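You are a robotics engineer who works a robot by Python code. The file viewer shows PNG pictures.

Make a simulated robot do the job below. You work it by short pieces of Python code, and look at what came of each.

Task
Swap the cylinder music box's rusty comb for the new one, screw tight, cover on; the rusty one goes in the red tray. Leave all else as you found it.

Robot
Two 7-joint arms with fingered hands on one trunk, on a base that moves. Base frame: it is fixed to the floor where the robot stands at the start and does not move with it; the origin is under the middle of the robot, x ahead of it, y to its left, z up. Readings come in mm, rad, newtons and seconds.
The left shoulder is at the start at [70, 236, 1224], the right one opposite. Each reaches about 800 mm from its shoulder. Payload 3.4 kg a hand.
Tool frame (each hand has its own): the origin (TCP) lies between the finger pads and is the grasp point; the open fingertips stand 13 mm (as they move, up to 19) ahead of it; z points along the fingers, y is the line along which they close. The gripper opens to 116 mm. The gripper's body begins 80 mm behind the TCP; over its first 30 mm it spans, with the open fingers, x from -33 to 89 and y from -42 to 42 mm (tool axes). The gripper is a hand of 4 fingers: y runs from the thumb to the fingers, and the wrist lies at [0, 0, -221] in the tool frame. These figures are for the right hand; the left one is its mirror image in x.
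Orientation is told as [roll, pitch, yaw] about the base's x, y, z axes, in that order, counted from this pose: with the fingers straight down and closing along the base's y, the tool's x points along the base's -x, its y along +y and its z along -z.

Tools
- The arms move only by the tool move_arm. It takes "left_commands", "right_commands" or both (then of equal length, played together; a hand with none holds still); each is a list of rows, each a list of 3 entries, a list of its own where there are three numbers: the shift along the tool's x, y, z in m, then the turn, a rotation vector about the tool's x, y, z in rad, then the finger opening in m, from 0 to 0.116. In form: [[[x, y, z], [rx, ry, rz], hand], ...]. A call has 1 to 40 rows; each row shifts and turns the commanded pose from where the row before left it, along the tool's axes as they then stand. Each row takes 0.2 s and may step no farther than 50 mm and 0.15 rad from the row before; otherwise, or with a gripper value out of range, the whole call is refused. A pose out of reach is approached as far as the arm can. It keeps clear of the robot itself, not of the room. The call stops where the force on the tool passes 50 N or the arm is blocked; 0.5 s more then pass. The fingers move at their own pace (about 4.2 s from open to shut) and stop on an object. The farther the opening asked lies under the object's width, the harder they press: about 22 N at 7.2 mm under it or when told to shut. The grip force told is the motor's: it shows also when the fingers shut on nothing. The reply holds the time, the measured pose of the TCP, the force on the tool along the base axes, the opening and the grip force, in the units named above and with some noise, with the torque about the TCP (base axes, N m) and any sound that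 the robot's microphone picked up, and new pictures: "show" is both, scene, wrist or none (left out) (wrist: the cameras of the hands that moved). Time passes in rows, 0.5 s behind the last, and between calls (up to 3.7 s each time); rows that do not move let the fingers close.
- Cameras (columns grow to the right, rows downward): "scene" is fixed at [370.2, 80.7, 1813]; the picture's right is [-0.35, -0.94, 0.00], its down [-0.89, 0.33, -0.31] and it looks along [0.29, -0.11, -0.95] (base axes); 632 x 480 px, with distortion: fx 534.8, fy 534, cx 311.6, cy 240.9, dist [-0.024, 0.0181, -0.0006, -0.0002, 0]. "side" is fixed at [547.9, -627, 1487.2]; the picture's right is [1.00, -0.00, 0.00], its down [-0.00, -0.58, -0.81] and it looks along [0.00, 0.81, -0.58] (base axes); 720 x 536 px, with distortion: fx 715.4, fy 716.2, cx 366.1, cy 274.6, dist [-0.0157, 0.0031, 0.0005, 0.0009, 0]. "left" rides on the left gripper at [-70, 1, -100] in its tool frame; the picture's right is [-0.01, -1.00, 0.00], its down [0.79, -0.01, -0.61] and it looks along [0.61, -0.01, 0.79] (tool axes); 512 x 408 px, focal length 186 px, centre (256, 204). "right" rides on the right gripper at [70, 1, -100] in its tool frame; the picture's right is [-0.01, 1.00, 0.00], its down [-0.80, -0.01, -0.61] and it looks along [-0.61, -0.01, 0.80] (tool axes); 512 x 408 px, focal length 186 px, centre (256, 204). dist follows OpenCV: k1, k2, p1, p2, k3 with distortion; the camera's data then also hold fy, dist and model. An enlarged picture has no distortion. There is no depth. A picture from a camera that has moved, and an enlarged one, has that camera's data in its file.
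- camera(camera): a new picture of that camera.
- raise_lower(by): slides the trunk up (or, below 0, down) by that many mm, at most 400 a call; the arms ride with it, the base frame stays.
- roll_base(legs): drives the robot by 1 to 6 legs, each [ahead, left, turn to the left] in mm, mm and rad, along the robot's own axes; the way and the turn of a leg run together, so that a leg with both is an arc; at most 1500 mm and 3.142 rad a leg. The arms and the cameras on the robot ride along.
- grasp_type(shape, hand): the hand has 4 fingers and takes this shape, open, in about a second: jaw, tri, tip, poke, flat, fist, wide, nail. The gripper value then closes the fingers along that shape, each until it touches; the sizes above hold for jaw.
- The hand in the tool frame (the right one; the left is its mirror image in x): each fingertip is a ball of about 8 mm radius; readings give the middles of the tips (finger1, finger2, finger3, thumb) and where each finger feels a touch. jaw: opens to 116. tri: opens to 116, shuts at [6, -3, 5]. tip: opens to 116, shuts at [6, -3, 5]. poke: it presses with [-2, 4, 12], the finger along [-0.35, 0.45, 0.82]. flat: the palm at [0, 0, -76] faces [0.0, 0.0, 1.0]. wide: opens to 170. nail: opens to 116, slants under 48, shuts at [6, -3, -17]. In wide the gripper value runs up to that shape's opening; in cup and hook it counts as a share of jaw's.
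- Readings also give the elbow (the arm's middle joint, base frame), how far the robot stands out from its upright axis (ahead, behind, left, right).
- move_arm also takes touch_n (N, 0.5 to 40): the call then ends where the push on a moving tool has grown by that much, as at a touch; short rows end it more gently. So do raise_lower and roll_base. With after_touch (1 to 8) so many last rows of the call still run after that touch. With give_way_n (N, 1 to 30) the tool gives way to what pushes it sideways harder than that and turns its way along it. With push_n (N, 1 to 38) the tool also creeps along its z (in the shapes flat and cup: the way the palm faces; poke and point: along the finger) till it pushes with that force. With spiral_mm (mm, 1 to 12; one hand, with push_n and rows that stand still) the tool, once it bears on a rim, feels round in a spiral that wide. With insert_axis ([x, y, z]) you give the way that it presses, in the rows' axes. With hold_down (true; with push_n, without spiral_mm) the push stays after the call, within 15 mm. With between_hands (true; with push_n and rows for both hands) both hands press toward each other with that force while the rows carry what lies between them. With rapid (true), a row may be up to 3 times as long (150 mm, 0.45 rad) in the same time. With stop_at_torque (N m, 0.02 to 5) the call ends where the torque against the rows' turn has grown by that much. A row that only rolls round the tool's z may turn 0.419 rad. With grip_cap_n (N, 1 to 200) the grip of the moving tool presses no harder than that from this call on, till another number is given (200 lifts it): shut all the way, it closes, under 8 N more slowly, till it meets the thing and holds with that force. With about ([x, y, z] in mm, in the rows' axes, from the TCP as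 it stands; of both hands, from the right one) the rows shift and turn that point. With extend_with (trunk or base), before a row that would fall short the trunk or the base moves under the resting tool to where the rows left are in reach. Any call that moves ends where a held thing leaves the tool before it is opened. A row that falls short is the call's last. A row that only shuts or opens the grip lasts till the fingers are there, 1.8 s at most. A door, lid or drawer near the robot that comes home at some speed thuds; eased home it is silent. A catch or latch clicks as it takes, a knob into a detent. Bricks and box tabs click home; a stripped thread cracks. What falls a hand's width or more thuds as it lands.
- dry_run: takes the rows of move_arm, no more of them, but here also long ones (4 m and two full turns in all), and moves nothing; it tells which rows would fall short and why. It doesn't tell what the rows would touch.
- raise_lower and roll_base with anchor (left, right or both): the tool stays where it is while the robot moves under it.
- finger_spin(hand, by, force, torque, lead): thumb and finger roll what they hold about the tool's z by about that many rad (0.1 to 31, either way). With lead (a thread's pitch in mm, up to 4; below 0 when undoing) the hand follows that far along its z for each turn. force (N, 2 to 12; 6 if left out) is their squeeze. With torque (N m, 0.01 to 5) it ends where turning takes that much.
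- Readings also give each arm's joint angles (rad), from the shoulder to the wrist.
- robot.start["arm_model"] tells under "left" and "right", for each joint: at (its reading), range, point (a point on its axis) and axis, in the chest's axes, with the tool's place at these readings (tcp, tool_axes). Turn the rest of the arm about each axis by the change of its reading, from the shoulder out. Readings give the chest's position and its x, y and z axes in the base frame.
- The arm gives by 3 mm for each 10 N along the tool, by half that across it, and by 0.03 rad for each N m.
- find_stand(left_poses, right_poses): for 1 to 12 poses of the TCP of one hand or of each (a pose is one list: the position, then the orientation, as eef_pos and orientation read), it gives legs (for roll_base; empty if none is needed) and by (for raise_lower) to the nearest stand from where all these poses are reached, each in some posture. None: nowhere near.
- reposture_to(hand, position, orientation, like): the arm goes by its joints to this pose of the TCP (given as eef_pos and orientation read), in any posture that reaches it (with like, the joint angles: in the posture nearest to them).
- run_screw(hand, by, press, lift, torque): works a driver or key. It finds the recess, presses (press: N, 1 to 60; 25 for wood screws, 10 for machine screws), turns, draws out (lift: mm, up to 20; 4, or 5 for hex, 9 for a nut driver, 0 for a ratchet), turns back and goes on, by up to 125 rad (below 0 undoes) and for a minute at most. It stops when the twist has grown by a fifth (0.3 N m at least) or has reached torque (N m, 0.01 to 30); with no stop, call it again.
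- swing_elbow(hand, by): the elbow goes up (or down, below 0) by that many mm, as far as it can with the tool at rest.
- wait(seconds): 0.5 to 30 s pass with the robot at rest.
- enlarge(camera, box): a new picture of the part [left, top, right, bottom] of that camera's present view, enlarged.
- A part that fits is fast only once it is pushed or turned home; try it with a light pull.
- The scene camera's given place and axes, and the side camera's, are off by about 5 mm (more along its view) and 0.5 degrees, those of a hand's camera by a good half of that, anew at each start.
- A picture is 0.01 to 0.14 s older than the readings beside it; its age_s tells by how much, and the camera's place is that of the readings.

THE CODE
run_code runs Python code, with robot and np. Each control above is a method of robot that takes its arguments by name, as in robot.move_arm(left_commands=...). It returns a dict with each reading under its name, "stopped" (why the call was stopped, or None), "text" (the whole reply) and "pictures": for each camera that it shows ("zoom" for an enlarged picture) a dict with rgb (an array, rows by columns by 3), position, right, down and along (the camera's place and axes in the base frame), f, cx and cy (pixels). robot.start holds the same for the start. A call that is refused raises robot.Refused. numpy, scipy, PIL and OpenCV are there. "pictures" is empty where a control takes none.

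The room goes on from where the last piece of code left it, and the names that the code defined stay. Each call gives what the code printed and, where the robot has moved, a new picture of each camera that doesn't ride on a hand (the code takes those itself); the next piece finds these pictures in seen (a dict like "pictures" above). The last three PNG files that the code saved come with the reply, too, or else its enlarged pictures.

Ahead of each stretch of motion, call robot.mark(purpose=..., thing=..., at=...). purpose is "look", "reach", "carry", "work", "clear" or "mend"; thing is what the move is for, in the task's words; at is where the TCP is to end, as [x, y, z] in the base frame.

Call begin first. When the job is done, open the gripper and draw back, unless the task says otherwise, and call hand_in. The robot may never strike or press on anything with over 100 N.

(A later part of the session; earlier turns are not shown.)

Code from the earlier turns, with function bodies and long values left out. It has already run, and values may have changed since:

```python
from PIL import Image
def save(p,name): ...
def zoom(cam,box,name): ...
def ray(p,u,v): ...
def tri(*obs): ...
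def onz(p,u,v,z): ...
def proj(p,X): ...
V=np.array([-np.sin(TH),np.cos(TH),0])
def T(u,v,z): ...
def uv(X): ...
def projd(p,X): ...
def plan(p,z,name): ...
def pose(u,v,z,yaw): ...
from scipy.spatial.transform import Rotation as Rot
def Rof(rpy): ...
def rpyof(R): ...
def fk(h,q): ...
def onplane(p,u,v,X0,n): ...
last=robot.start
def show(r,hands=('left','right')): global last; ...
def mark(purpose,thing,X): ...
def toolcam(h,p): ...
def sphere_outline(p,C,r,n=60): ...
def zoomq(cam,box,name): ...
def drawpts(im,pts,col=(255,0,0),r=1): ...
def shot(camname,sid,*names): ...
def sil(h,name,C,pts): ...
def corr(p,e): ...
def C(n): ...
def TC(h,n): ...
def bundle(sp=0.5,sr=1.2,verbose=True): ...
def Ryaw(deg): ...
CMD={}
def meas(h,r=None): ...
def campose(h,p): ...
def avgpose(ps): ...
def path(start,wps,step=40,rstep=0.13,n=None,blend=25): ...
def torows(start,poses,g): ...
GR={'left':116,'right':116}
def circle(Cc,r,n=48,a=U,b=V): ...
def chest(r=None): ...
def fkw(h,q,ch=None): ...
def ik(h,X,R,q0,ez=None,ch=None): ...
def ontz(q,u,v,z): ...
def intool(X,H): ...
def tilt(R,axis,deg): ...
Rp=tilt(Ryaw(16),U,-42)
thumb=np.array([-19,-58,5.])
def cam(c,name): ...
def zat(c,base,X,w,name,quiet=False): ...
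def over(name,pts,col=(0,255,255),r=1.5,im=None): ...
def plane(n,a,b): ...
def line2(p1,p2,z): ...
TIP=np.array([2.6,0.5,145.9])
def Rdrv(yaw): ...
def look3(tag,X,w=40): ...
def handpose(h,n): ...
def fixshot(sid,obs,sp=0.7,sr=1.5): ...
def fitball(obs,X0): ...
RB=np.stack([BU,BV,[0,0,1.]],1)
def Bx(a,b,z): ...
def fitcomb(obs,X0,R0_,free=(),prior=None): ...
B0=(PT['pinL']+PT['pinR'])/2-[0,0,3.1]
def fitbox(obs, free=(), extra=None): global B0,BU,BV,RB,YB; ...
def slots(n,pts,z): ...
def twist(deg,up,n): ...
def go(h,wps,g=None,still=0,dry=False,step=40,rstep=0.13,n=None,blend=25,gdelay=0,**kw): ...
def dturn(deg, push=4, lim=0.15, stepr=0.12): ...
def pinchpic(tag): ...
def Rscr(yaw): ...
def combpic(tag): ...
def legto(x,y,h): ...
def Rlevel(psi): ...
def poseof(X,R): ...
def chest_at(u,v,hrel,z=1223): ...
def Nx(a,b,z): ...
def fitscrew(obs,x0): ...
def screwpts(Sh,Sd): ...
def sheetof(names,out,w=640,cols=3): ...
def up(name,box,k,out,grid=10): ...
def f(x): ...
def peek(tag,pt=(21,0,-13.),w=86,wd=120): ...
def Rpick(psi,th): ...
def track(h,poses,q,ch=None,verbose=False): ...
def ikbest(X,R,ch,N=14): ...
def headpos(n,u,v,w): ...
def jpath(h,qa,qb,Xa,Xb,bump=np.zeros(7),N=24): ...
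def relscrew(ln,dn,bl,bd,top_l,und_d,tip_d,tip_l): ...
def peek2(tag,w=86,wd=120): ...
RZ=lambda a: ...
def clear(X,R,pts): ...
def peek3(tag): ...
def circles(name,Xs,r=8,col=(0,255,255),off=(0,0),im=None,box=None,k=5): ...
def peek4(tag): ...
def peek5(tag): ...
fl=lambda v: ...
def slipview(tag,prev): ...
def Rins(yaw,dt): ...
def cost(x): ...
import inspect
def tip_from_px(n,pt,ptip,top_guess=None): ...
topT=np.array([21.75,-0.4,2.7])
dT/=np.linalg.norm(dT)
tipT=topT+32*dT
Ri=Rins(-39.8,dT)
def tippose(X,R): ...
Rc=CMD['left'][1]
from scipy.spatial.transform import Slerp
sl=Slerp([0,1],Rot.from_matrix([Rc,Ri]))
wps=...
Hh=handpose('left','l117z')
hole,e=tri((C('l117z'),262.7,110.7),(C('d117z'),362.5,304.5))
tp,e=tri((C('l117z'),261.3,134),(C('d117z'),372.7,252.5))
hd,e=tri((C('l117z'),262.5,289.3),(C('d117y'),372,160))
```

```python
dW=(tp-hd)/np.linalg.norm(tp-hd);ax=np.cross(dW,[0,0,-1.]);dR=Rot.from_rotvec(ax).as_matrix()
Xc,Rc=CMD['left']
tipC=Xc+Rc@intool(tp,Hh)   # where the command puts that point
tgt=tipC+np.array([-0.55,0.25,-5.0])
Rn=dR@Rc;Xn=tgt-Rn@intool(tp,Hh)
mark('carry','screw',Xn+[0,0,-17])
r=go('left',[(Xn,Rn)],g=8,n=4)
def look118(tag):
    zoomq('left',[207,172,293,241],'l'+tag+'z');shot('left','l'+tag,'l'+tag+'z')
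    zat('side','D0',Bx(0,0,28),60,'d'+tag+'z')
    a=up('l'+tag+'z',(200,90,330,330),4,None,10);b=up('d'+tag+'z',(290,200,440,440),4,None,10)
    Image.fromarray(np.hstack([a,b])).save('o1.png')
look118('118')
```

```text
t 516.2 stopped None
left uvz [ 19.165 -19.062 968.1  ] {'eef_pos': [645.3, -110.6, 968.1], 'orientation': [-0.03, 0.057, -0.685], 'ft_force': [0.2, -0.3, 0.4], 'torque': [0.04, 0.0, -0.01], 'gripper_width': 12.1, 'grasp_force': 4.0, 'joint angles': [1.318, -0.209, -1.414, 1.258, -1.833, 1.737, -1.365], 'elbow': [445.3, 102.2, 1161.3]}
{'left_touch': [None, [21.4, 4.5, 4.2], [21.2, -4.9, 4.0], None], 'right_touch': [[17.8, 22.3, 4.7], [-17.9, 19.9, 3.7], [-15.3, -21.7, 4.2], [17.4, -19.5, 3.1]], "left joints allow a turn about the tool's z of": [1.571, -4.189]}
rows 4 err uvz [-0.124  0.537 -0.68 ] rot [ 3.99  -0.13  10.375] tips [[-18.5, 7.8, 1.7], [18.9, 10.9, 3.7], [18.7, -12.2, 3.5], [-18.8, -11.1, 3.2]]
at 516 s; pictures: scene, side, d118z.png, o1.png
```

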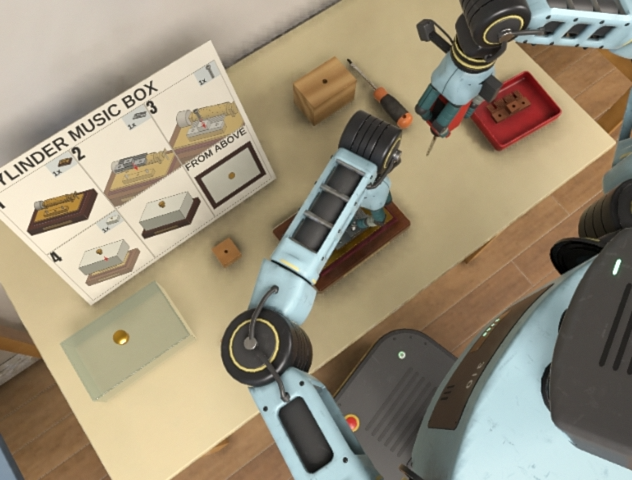

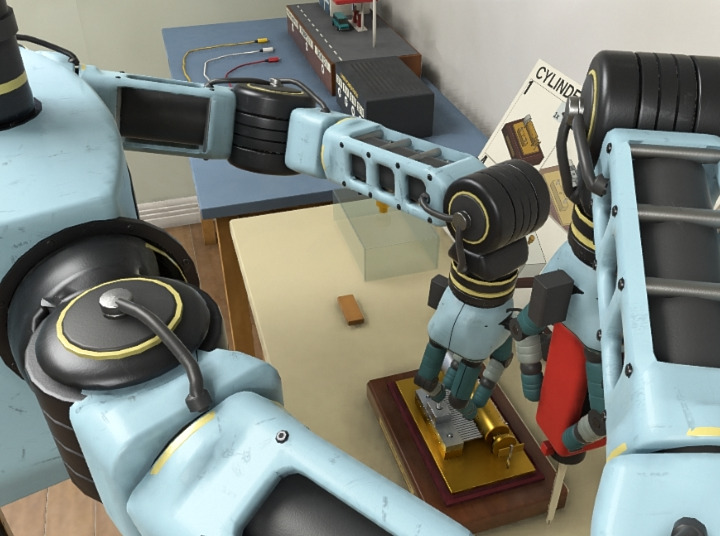

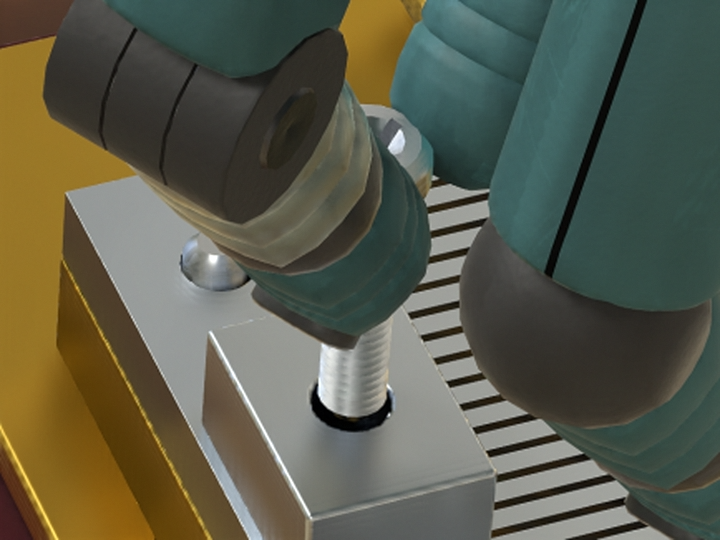

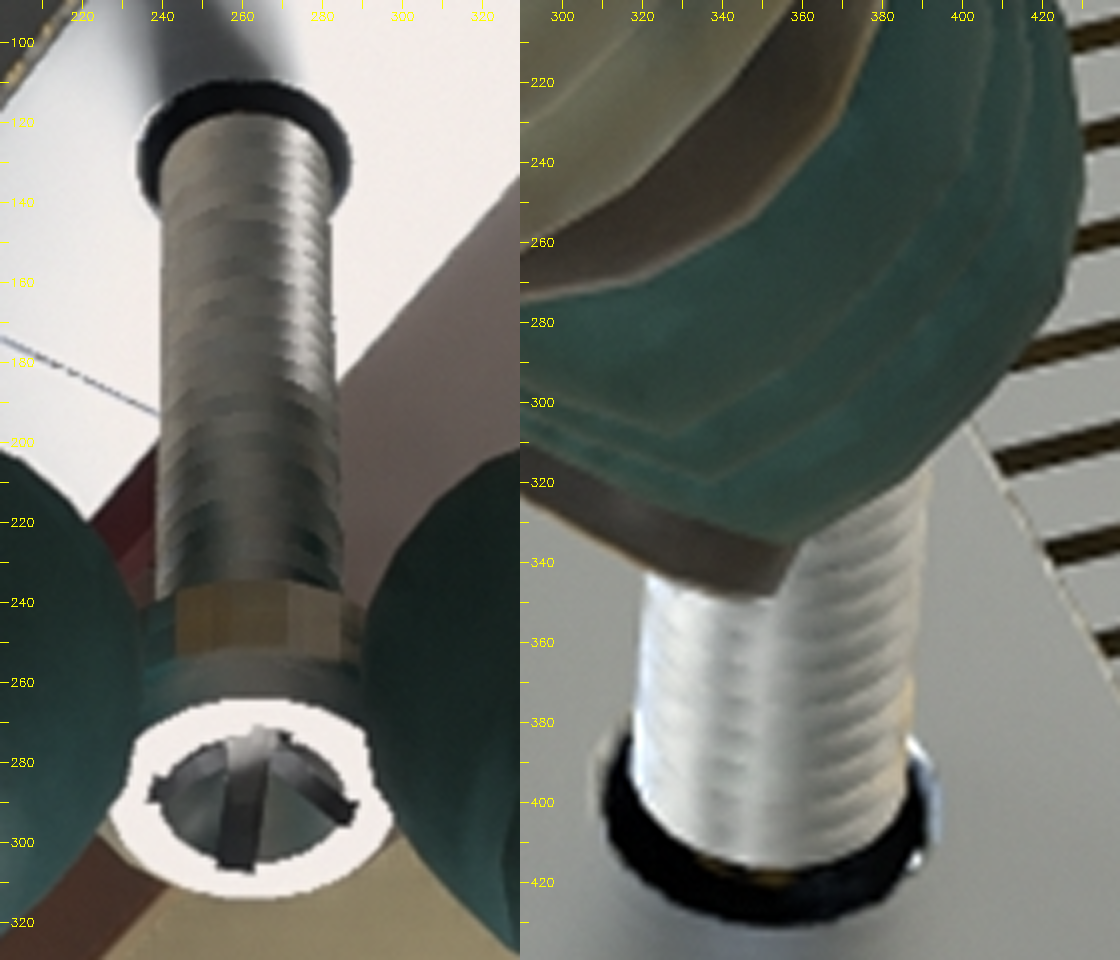

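```python
Xc,Rc=CMD['left']
r=go('left',[(Xc+[0,0,-17.5],Rc)],g=8,n=7,touch_n=3)
look118('119')
```

```text
t 518.1 stopped None
left uvz [ 20.034 -17.856 949.9  ] {'eef_pos': [645.8, -109.2, 949.9], 'orientation': [-0.03, 0.055, -0.685], 'ft_force': [-0.6, -0.8, 0.9], 'torque': [0.0, -0.03, -0.01], 'gripper_width': 12.1, 'grasp_force': 4.0, 'joint angles': [1.293, -0.208, -1.442, 1.25, -1.848, 1.703, -1.372], 'elbow': [441.6, 104.7, 1154.9]}
{'left_touch': [None, [21.7, 3.9, 3.5], [21.4, -4.8, 3.3], None], 'right_touch': [[18.2, 21.4, 4.0], [-17.8, 20.0, 3.9], [-14.5, -22.3, 4.5], [18.5, -19.7, 3.4]], "left joints allow a turn about the tool's z of": [1.571, -4.014]}
rows 7 err uvz [ 0.744  1.743 -1.38 ] rot [ 2.717 -1.673 10.379] tips [[-18.5, 7.8, 1.7], [18.9, 10.9, 3.7], [18.7, -12.2, 3.5], [-18.8, -11.1, 3.2]]
at 518 s; pictures: scene, side, d119z.png, o1.png
```

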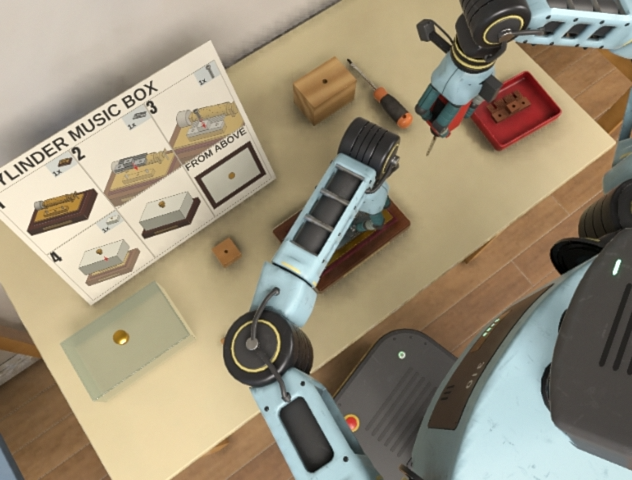

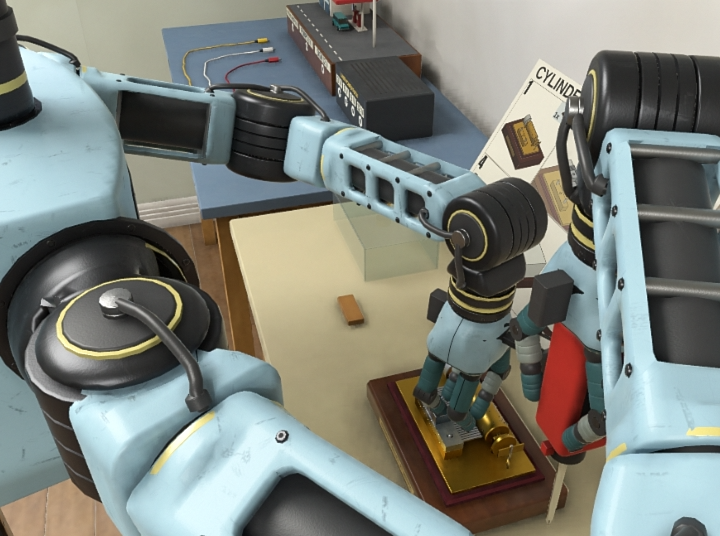

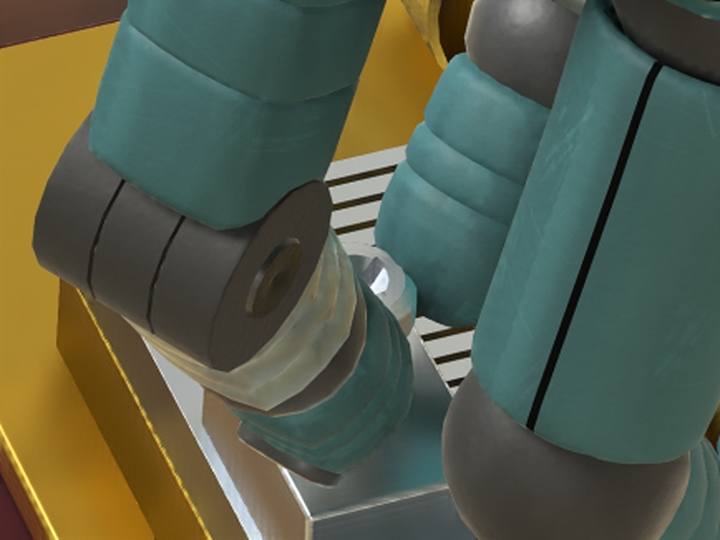

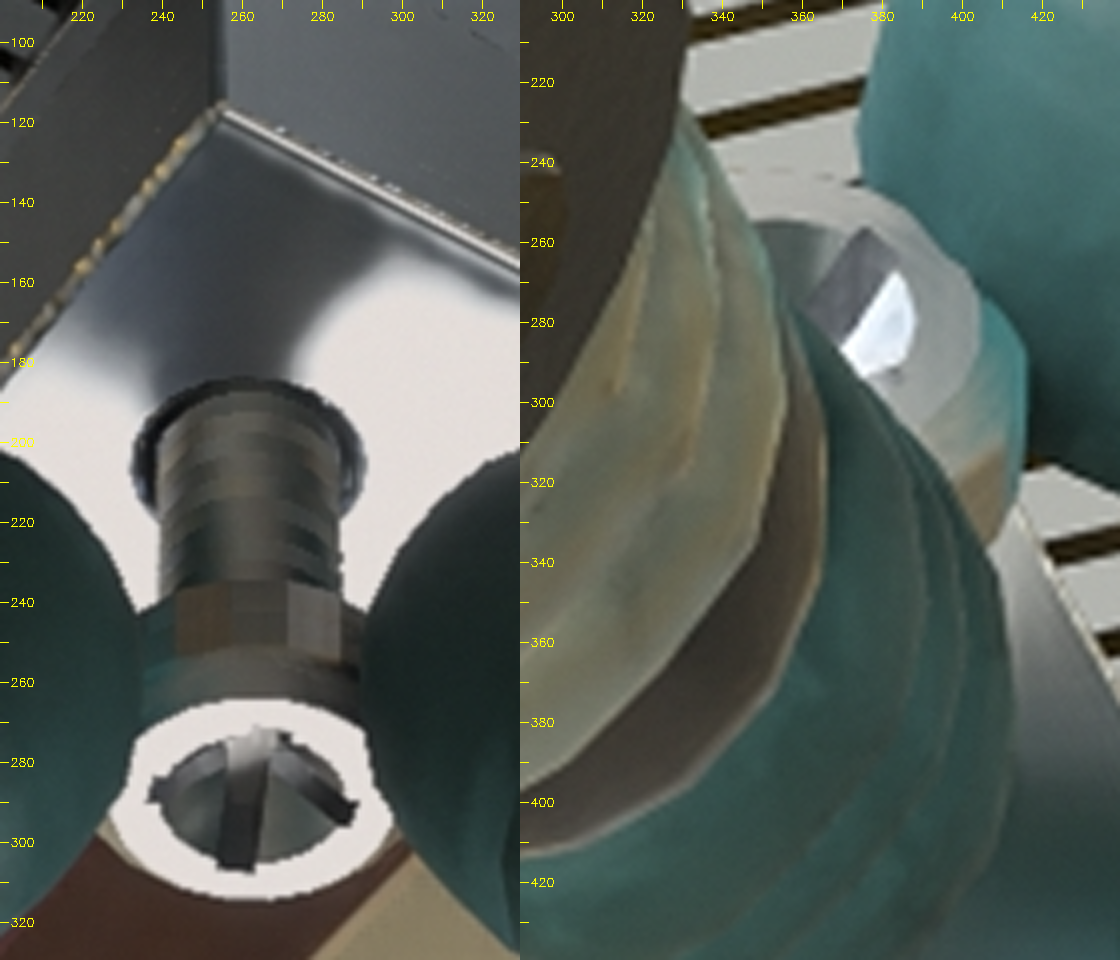

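```python
Xc,Rc=CMD['left']
mark('clear','screw',Xc+[0,0,45])
r=go('left',[],g=22,still=3,grip_cap_n=200)
print(r['text'][-400:])
look118('120')
```

```text
t 519.3 stopped None
left uvz [ 19.966 -17.732 949.9  ] {'eef_pos': [645.7, -109.1, 949.9], 'orientation': [-0.03, 0.057, -0.685], 'ft_force': [-0.2, 0.0, -0.1], 'torque': [-0.01, 0.02, 0.02], 'gripper_width': 23.2, 'grasp_force': 0.1, 'joint angles': [1.293, -0.208, -1.442, 1.25, -1.848, 1.703, -1.372], 'elbow': [441.6, 104.7, 1154.9]}
{'left_mean force': [-0.07, -0.12, -0.02], 'right_mean force': [-0.05, -0.09, -3.14], 'right_touch': [[18.2, 21.8, 3.7], [-17.6, 20.1, 4.5], [-14.9, -22.3, 4.2], [19.1, -20.2, 3.0]], "left joints allow a turn about the tool's z of": [1.571, -4.014]}
rows 3 err uvz [ 0.676  1.867 -1.38 ] rot [ 3.99  -0.13  10.375] tips [[-19.5, 19.1, 5.0], [18.6, 19.1, 3.4], [19.1, -18.9, 5.8], [-19.0, -19.5, 3.4]]
9, -1.197, 2.22, -1.309, 1.88, -0.525]
right_elbow: [629.2, -547.8, 1235.4]
left joints allow a turn about the tool's z of: [1.571, -4.014]
trunk travel left (down, up): [-730.0, 210.0]
robot x, y, heading: [245.0, -190.2, 0.54]
stands out: [451.0, 263.0, 296.0, 570.0]
chest position: [248.5, -193.0, 1222.9]
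chest axes: [[0.8552, 0.5183, -0.0027], [-0.5183, 0.8552, 0.0021], [0.0033, -0.0004, 1.0]]
at 519 s; pictures: scene, side, d120z.png, o1.png
```

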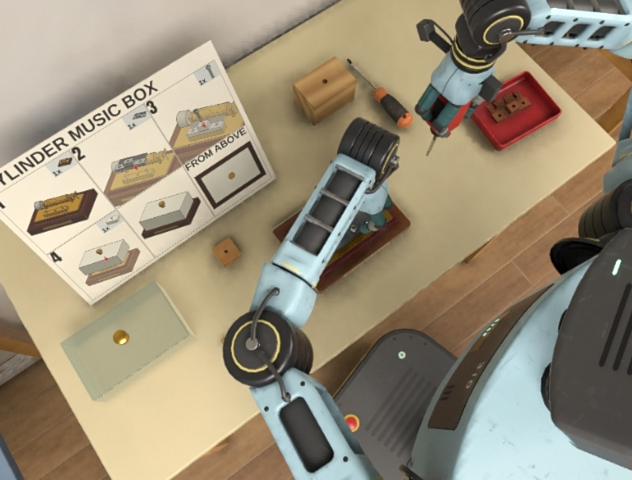

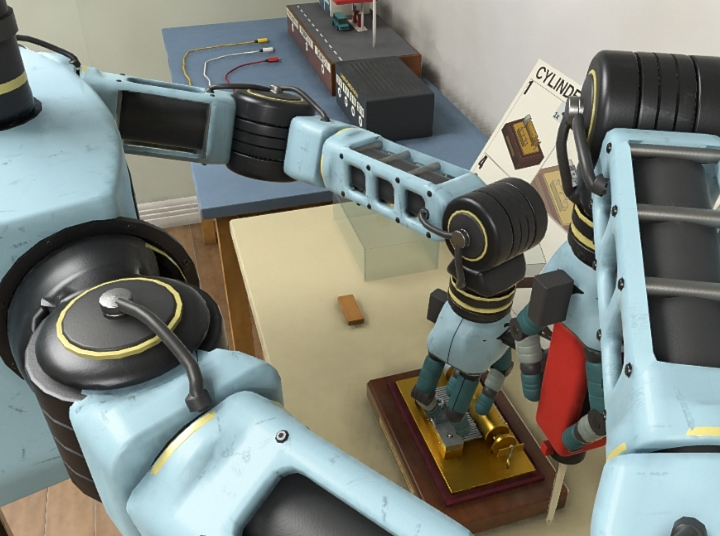

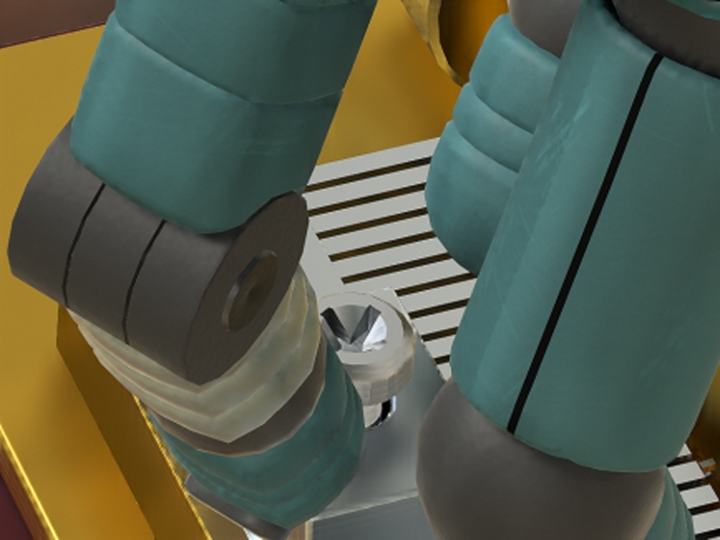

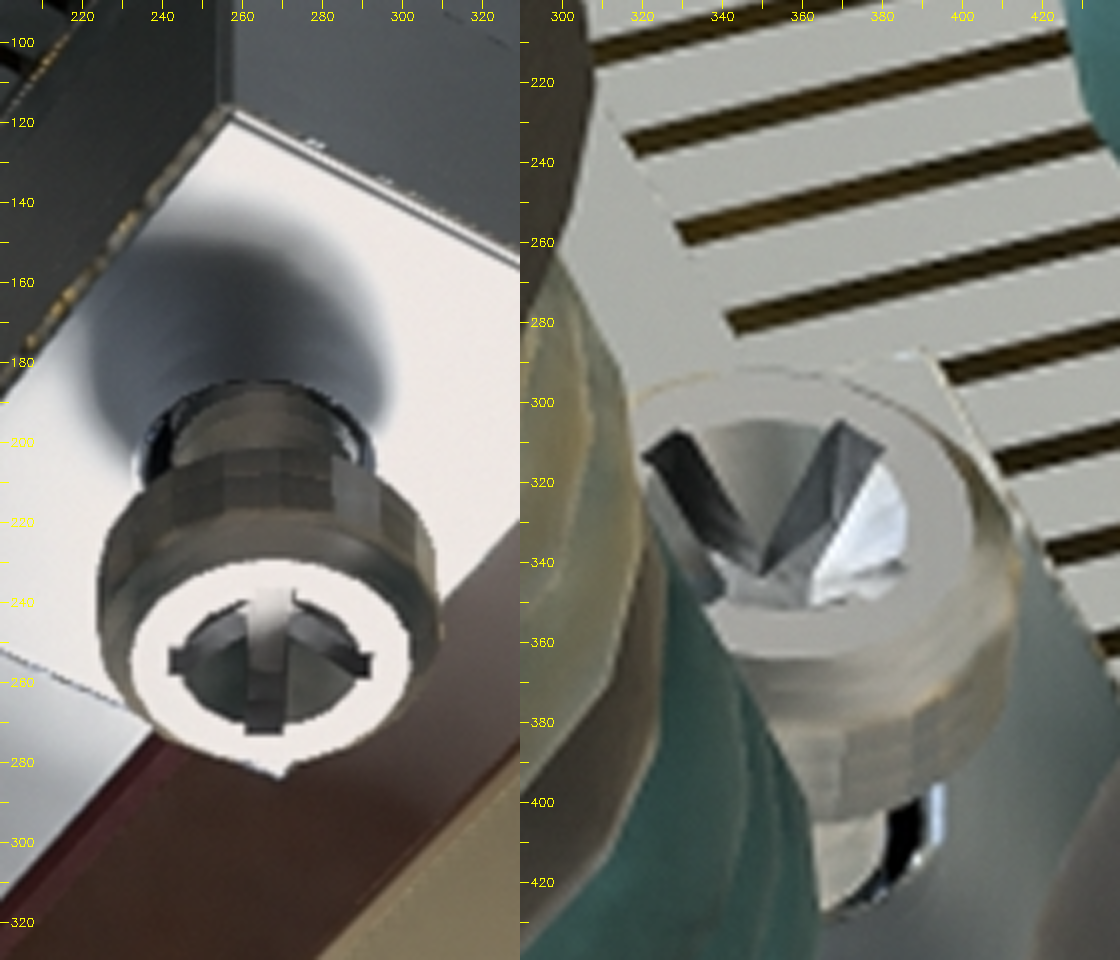

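```python
hd,e=tri((C('l120z'),267,255.5),(C('d120z'),352,328));print('head',uv(hd),e,RB.T@(hd-B0))
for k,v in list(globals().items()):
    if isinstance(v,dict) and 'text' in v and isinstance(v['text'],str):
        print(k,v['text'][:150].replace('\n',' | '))
print(last['text'])
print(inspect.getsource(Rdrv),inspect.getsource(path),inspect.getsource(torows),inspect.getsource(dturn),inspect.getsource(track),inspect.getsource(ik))
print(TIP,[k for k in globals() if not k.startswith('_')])
```

```text
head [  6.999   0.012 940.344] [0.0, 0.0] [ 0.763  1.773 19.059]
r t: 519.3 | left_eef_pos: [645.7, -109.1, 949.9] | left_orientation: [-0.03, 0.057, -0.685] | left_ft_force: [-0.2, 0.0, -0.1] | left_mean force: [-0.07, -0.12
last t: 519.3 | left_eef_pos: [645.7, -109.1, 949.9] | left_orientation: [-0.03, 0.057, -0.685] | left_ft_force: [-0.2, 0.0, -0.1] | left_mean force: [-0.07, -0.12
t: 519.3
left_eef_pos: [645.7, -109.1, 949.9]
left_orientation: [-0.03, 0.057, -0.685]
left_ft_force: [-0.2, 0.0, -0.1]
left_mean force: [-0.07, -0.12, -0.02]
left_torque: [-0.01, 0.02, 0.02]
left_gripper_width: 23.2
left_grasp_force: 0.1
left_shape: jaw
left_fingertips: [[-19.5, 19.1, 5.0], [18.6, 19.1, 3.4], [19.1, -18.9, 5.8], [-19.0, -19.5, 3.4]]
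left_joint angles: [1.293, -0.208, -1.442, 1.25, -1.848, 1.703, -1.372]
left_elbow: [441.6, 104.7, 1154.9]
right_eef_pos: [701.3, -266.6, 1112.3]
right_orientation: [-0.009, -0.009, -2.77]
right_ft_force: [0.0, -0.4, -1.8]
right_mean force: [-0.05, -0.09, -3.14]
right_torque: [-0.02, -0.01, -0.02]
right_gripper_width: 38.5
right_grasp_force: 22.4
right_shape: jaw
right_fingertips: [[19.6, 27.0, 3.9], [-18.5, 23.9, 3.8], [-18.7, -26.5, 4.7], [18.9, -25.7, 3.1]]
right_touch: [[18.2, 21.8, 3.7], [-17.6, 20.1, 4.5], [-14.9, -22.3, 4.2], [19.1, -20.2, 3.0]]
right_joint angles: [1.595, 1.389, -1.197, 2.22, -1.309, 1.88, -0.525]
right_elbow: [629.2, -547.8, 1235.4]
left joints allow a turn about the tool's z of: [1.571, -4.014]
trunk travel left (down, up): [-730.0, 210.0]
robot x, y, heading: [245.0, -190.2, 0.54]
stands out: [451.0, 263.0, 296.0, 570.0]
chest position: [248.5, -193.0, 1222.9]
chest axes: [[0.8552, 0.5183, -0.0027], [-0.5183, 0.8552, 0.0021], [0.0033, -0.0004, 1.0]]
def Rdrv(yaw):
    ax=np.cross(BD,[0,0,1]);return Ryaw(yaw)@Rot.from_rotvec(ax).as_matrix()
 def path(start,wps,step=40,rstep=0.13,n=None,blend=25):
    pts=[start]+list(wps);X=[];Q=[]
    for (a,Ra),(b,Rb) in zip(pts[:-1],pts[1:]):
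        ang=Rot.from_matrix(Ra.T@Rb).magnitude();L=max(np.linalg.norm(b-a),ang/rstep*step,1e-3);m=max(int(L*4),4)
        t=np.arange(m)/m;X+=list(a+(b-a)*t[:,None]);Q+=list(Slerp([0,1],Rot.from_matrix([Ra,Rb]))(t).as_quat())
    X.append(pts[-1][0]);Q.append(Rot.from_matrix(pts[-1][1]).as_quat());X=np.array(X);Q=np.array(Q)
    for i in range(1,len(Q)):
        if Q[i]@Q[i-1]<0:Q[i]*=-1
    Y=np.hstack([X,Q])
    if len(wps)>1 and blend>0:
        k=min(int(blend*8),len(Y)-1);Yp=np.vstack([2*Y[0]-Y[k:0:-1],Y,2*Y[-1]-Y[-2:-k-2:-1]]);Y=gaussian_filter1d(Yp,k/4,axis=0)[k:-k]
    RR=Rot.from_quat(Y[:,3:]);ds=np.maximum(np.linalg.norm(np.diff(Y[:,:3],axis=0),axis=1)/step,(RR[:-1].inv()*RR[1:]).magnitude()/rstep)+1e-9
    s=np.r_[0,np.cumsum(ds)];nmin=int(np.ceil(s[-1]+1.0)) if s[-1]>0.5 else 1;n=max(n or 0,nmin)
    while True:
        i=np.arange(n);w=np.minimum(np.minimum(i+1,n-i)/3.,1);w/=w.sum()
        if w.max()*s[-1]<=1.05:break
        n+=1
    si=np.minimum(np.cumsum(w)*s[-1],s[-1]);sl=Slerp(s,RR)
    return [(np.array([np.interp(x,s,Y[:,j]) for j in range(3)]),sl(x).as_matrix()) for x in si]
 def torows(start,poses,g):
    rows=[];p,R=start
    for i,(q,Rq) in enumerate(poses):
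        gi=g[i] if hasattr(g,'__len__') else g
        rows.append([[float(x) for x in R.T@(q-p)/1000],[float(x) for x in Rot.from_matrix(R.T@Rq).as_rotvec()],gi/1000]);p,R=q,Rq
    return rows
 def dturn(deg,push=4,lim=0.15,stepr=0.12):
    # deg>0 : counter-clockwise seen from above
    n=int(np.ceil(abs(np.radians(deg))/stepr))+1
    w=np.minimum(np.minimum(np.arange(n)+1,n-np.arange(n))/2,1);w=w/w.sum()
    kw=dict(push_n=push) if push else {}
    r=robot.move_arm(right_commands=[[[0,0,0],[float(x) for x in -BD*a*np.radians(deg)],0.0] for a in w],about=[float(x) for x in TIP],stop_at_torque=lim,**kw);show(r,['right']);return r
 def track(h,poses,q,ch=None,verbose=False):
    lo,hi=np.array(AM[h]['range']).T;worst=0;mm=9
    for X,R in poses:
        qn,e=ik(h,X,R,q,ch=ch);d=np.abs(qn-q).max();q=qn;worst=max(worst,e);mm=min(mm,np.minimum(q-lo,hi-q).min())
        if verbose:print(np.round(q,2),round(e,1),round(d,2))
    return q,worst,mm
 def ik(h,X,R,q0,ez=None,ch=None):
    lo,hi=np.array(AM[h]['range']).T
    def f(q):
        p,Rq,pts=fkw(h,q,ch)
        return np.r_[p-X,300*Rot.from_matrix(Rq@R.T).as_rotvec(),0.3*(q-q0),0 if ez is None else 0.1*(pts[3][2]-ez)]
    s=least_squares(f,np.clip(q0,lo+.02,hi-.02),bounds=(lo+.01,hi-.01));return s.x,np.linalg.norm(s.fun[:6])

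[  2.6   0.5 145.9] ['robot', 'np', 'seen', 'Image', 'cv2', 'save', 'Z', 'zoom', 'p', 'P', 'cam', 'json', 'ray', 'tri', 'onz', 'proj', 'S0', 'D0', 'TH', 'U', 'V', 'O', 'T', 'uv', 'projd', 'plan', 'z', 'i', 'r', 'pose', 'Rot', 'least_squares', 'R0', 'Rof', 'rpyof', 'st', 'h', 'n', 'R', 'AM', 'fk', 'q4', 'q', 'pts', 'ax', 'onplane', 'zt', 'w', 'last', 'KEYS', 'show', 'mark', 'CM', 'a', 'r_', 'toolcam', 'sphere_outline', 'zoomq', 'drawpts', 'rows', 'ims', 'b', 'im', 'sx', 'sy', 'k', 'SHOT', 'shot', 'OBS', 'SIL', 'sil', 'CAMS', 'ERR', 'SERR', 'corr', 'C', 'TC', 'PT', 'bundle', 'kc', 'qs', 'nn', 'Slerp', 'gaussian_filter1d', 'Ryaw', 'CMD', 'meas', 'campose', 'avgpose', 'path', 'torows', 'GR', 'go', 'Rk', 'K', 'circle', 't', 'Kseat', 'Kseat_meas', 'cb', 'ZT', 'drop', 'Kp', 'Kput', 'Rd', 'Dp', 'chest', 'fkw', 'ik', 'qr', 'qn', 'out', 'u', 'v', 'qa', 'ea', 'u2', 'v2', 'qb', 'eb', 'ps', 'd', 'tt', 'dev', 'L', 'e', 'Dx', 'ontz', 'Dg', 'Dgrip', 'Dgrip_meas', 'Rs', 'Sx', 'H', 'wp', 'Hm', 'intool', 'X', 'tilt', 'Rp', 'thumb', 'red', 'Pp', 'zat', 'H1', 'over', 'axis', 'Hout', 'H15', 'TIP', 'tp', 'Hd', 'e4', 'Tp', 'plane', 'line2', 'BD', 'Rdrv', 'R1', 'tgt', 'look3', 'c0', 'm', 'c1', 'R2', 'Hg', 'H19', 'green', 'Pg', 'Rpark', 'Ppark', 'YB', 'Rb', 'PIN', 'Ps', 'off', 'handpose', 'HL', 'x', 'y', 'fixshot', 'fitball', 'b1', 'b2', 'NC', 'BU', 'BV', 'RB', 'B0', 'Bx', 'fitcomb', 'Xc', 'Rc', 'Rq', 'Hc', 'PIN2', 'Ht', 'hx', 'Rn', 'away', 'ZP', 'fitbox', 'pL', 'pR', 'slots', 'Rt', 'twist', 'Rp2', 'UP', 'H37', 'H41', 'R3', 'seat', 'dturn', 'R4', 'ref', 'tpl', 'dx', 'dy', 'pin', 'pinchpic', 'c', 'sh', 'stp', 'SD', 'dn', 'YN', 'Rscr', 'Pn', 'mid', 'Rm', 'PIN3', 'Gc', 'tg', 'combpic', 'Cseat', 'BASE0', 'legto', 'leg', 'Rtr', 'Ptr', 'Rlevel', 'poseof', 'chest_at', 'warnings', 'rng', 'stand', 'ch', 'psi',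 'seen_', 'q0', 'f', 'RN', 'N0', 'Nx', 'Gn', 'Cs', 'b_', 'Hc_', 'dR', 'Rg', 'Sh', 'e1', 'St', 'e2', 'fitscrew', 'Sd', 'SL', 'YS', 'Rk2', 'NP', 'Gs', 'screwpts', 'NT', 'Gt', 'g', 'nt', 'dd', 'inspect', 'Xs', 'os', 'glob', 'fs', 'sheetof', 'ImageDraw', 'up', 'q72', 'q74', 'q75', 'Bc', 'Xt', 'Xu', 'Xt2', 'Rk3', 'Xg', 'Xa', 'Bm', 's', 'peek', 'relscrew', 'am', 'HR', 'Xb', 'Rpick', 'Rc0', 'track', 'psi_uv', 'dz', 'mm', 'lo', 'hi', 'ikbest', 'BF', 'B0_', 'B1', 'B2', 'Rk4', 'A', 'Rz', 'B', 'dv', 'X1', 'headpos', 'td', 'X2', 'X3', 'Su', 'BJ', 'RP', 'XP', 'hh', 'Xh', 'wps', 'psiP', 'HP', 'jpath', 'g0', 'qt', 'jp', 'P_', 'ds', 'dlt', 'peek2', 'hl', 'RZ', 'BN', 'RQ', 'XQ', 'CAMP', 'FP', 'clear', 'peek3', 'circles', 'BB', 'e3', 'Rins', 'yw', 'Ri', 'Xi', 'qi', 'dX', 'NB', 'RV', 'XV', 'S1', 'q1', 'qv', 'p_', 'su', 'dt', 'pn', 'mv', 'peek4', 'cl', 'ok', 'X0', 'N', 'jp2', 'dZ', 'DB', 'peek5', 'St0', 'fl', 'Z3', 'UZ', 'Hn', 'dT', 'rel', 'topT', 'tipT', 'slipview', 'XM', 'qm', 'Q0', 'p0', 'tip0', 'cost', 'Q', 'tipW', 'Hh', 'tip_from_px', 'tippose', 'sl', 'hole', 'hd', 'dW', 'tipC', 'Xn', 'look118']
at 519 s; pictures: none, as the robot has not moved
```

```python
CMD['right']=meas('right');GR['right']=0
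def handpts(h,X,R,g):
    sg=1 if h=='right' else -1
    L=[((sx*19,sy*(g/2+8),5),10) for sx in (-1,1) for sy in (-1,1)]+[((sx*19,sy*min(66,g/2+35),-25),13) for sx in (-1,1) for sy in (-1,1)]+[((sx*19,sy*55,-55),14) for sx in (-1,1) for sy in (-1,1)]
    L+=[((0,0,-100),50),((0,0,-150),42),((0,0,-221),62),((sg*76,0,-109),22),((-sg*41,0,-104),22)]
    if h=='right':L+=[((0,0,z),28) for z in (-20,10,40,65)]+[((2,0,z),5) for z in (100,120,140)]
    return np.array([X+R@np.array(c,float) for c,_ in L]),np.array([r_ for _,r_ in L])
def gap2(pl,pr,gl):
    a,ra=handpts('left',*pl,gl);b,rb=handpts('right',*pr,40)
    return (np.linalg.norm(a[:,None]-b[None],axis=2)-ra[:,None]-rb[None]).min()
def both(pl,pr,gl,gr,dry=False,**kw):
    n_=max(len(pl),len(pr));pl=pl+[pl[-1]]*(n_-len(pl));pr=pr+[pr[-1]]*(n_-len(pr))
    gl=gl if hasattr(gl,'__len__') else [gl]*n_;gr=gr if hasattr(gr,'__len__') else [gr]*n_
    gl=list(gl)+[gl[-1]]*(n_-len(gl));gr=list(gr)+[gr[-1]]*(n_-len(gr))
    rl=torows(CMD['left'],pl,gl);rr=torows(CMD['right'],pr,gr)
    if dry:
        print('gaps',[round(gap2(a,b,c)) for a,b,c in zip(pl,pr,gl)])
        t=robot.dry_run(left_commands=rl,right_commands=rr)['text'];print(n_,t);return 'every row is in reach' in t
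    r=robot.move_arm(left_commands=rl,right_commands=rr,**kw);show(r,['left','right']);GR['left']=gl[-1];GR['right']=gr[-1]
    for h,pp in (('left',pl),('right',pr)):
        m=meas(h);print(h,'err',uv(m[0])-uv(pp[-1][0]),1000*Rot.from_matrix(m[1]@pp[-1][1].T).as_rotvec());CMD[h]=pp[-1] if not r['stopped'] else m
    return r
RG=Rdrv(286);XG=Bx(0.3,0.6,19.5+14)-RG@TIP
greenW=XG+RG@np.array([32,0,43.]);print(uv(XG),uv(greenW),thumb,Rp)
XL=greenW+V*(8+16)-Rp@thumb
Xc,Rc=CMD['left']
pl=path(CMD['left'],[(Xc+[0,0,45],Rc),(XL,Rp)],step=30,rstep=0.13,blend=15)
pr=[CMD['right']]*5+path(CMD['right'],[(XG,RG)],step=30,rstep=0.14)
gl=[22,22,22]+[100]*(len(pl)-3)
both(pl,pr,gl,0,dry=True)
```

```text
[   6.789   -2.604 1100.701] [   6.629   29.051 1057.447] [-19. -58.   5.] [[-0.961 -0.204  0.186]
 [-0.276  0.714 -0.643]
 [-0.001 -0.669 -0.743]]
gaps [29, 33, 38, 60, 84, 102, 103, 94, 88, 85, 85, 84, 76, 65, 51, 35, 24, 18]
18 every row is in reach
left fingertips at the last pose, as now bent (base frame): [[597.0, 10.0, 1005.0], [560.0, 0.0, 1006.0], [568.0, -28.0, 1030.0], [605.0, -16.0, 1031.0]]
right fingertips at the last pose, as now bent (base frame): [[649.0, -72.0, 1097.0], [656.0, -109.0, 1097.0], [608.0, -123.0, 1097.0], [599.0, -87.0, 1098.0]]
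at 519 s; pictures: scene, side
```

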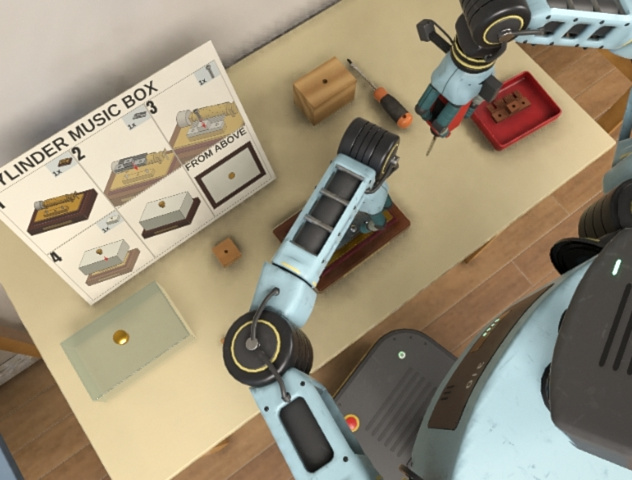

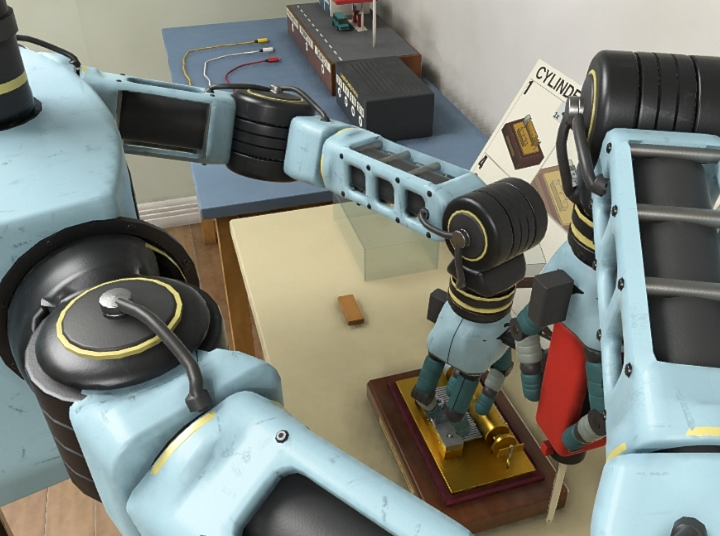

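```python
mark('reach','direction bar of the electric driver',XL)
r=both(pl,pr,gl,0)
cam('left','l121');shot('left','l121','l121')
cam('right','r121');shot('right','r121','r121')
zat('side','D0',Bx(0,0,28),60,'d121z')
```

```text
t 524.2 stopped None
left uvz [ -11.791   99.783 1020.6  ] {'eef_pos': [582.6, -5.0, 1020.6], 'orientation': [-0.732, 0.0, 0.288], 'ft_force': [0.0, -0.1, -0.1], 'torque': [-0.01, 0.01, 0.01], 'gripper_width': 100.7, 'grasp_force': 0.0, 'joint angles': [0.934, 0.63, -0.976, 1.967, -1.522, 1.34, -0.691], 'elbow': [276.0, 271.9, 1095.3]}
right uvz [   6.358   -0.69  1100.8  ] {'eef_pos': [627.9, -96.5, 1100.8], 'orientation': [0.0, -0.011, -1.295], 'ft_force': [-0.7, -0.1, -3.4], 'torque': [0.0, 0.01, -0.02], 'gripper_width': 38.3, 'grasp_force': 21.9, 'joint angles': [1.689, 0.735, -1.363, 2.079, -1.353, 1.785, -1.497], 'elbow': [700.2, -382.8, 1257.2]}
{'right_touch': [[17.4, 21.9, 4.5], [-18.0, 18.9, 3.7], [-15.7, -21.6, 3.9], [19.8, -20.2, 2.7]], "left joints allow a turn about the tool's z of": [2.269, -3.665], "right joints allow a turn about the tool's z of": [4.538, -1.396]}
left err [ 0.479  0.259 -1.731] [0.669 1.412 8.3  ]
right err [-0.431  1.914  0.099] [-1.516 -5.63  -3.429]
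at 524 s; pictures: scene, side, l121.png, r121.png, d121z.png
```

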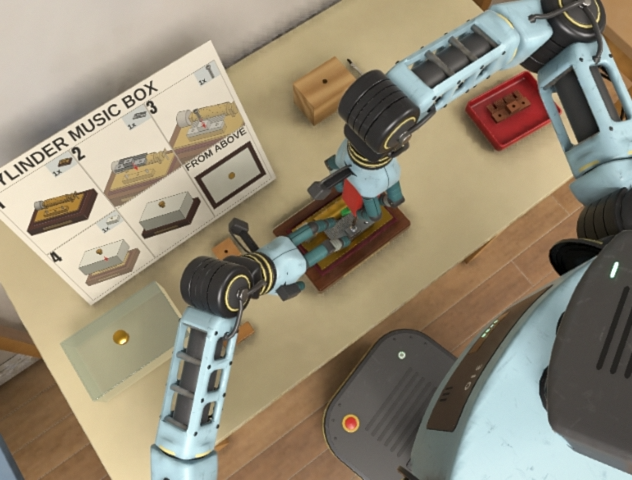

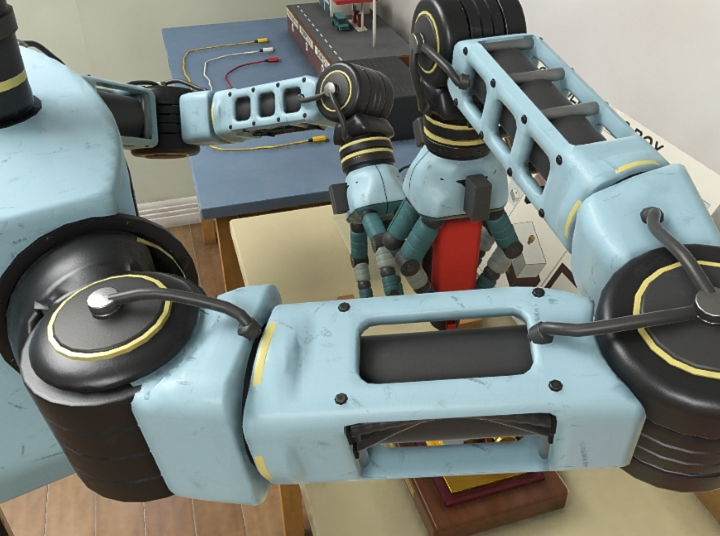

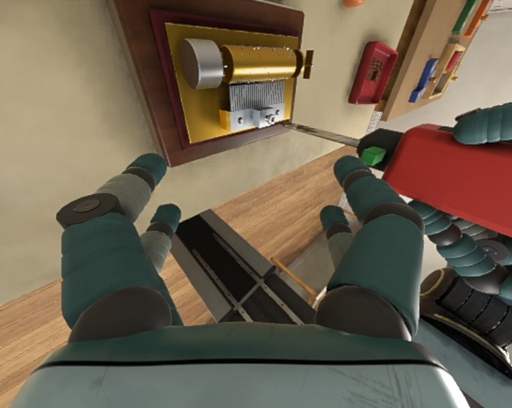

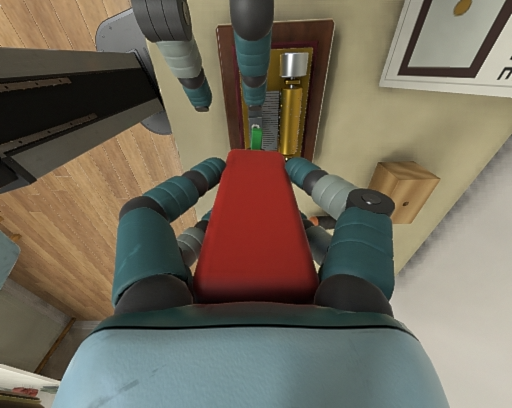

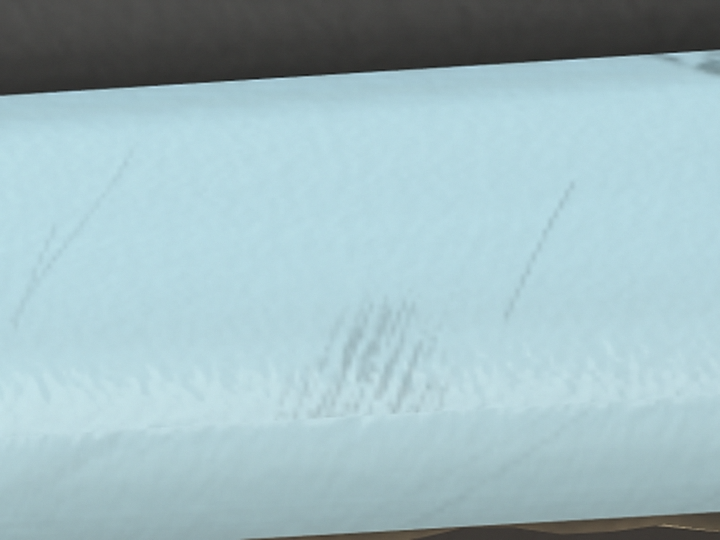

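```python
Hr=handpose('right','r121');Hl=handpose('left','l121')
greenW=Hr[0]+Hr[1]@np.array([32,0,43.]);thW=Hl[0]+Hl[1]@thumb
print(uv(greenW),uv(thW))
zat('left','l121',(greenW+thW)/2,100,'l121z',True);zat('right','r121',(greenW+thW)/2,90,'r121z',True);zat('scene','S0',(greenW+Bx(0,0,20))/2,70,'s121z',True)
for n_ in ('l121z','r121z','s121z'):print(n_,projd(C(n_),greenW),projd(C(n_),thW),projd(C(n_),Bx(0,0,19.5)),projd(C(n_),Hr[0]+Hr[1]@TIP))
zat('left','l121',Bx(0,0,28),50,'l121y',True)
print(projd(C('l121y'),Bx(0,0,19.5)),projd(C('l121y'),Hr[0]+Hr[1]@TIP))
sheetof(['l121z','r121z','s121z','l121y'],'o1.png')
```

```text
[   5.364   29.092 1057.335] [   7.171   52.734 1056.689]
l121z [295.114 186.53 ] [209.133 224.757] [-181.873  -27.166] [-135.518  -10.035]
r121z [251.009 302.937] [261.752  98.374] [260.488 286.865] [256.96  303.449]
s121z [270.576 177.265] [152.871 246.912] [357.448 300.069] [364.418 280.059]
[199.637 187.24 ] [291.986 221.369]
Traceback (most recent call last):
  File "code202", line 8, in <module>
    sheetof(['l121z','r121z','s121z','l121y'],'o1.png')
    ~~~~~~~^^^^^^^^^^^^^^^^^^^^^^^^^^^^^^^^^^^^^^^^^^^^
  File "code112", line 4, in sheetof
    im=Image.open(n+'.png').convert('RGB');h=int(w*0.77);im=im.resize((w,int(w*im.size[1]/im.size[0])));c=Image.new('RGB',(w,h+20));c.paste(im,(0,0));ImageDraw.Draw(c).text((5,5),n,fill=(255,255,0));ims.append(c)
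       ~~~~~~~~~~^^^^^^^^^^
FileNotFoundError: [Errno 2] No such file or directory: 'l121z.png'
at 524 s; pictures: 746_zoom.png, 747_zoom.png, 748_zoom.png
```

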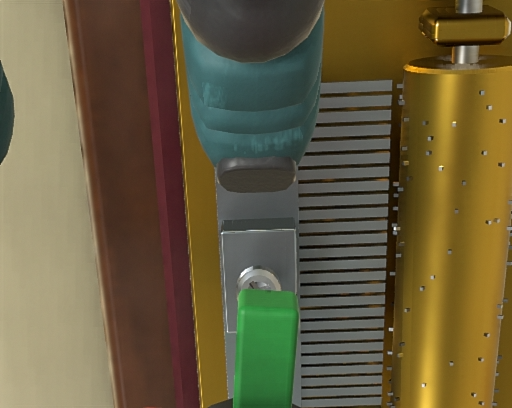

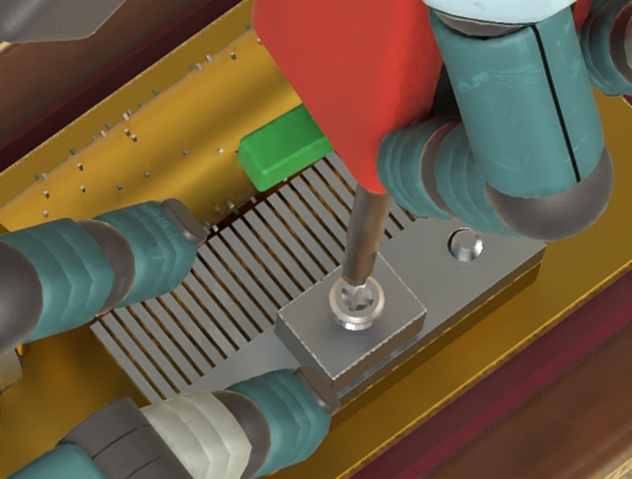

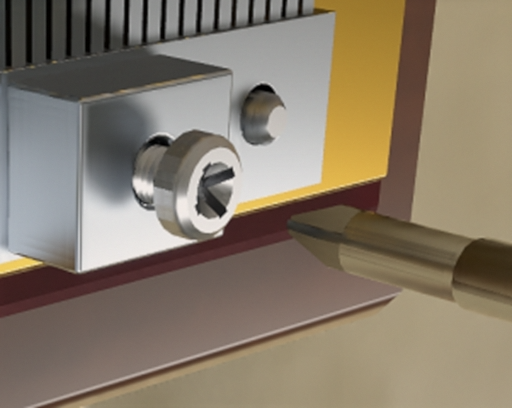

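```python
up('l121z',(120,100,400,300),4,'o1.png',20)
gE,e=tri((C('r121z'),267,298),(C('s121z'),250,168));print('green',uv(gE),e,intool(gE,Hr))
nl,e=tri((C('r121z'),256,180),(C('s121z'),187,218));print('nail',uv(nl),e,intool(nl,Hl))
hd,e=tri((C('r121z'),258.5,286.5),(C('s121z'),356.5,299),(C('l121y'),215,187));print('head',RB.T@(hd-B0),e)
tp,e=tri((C('s121z'),356,283),(C('l121y'),290,224));print('tip',RB.T@(tp-B0),e,intool(tp,Hr))
```

```text
green [   7.465   31.721 1062.241] [0.6, 0.6] [34.583  2.076 38.059]
nail [   6.493   45.48  1061.513] [0.7, 0.7] [-18.29  -66.621   6.243]
head [-0.083  0.579 21.902] [0.4, 0.3, 0.7]
tip [-0.58   2.357 34.873] [0.1, 0.1] [  4.605   0.674 144.488]
at 524 s; pictures: o1.png
```

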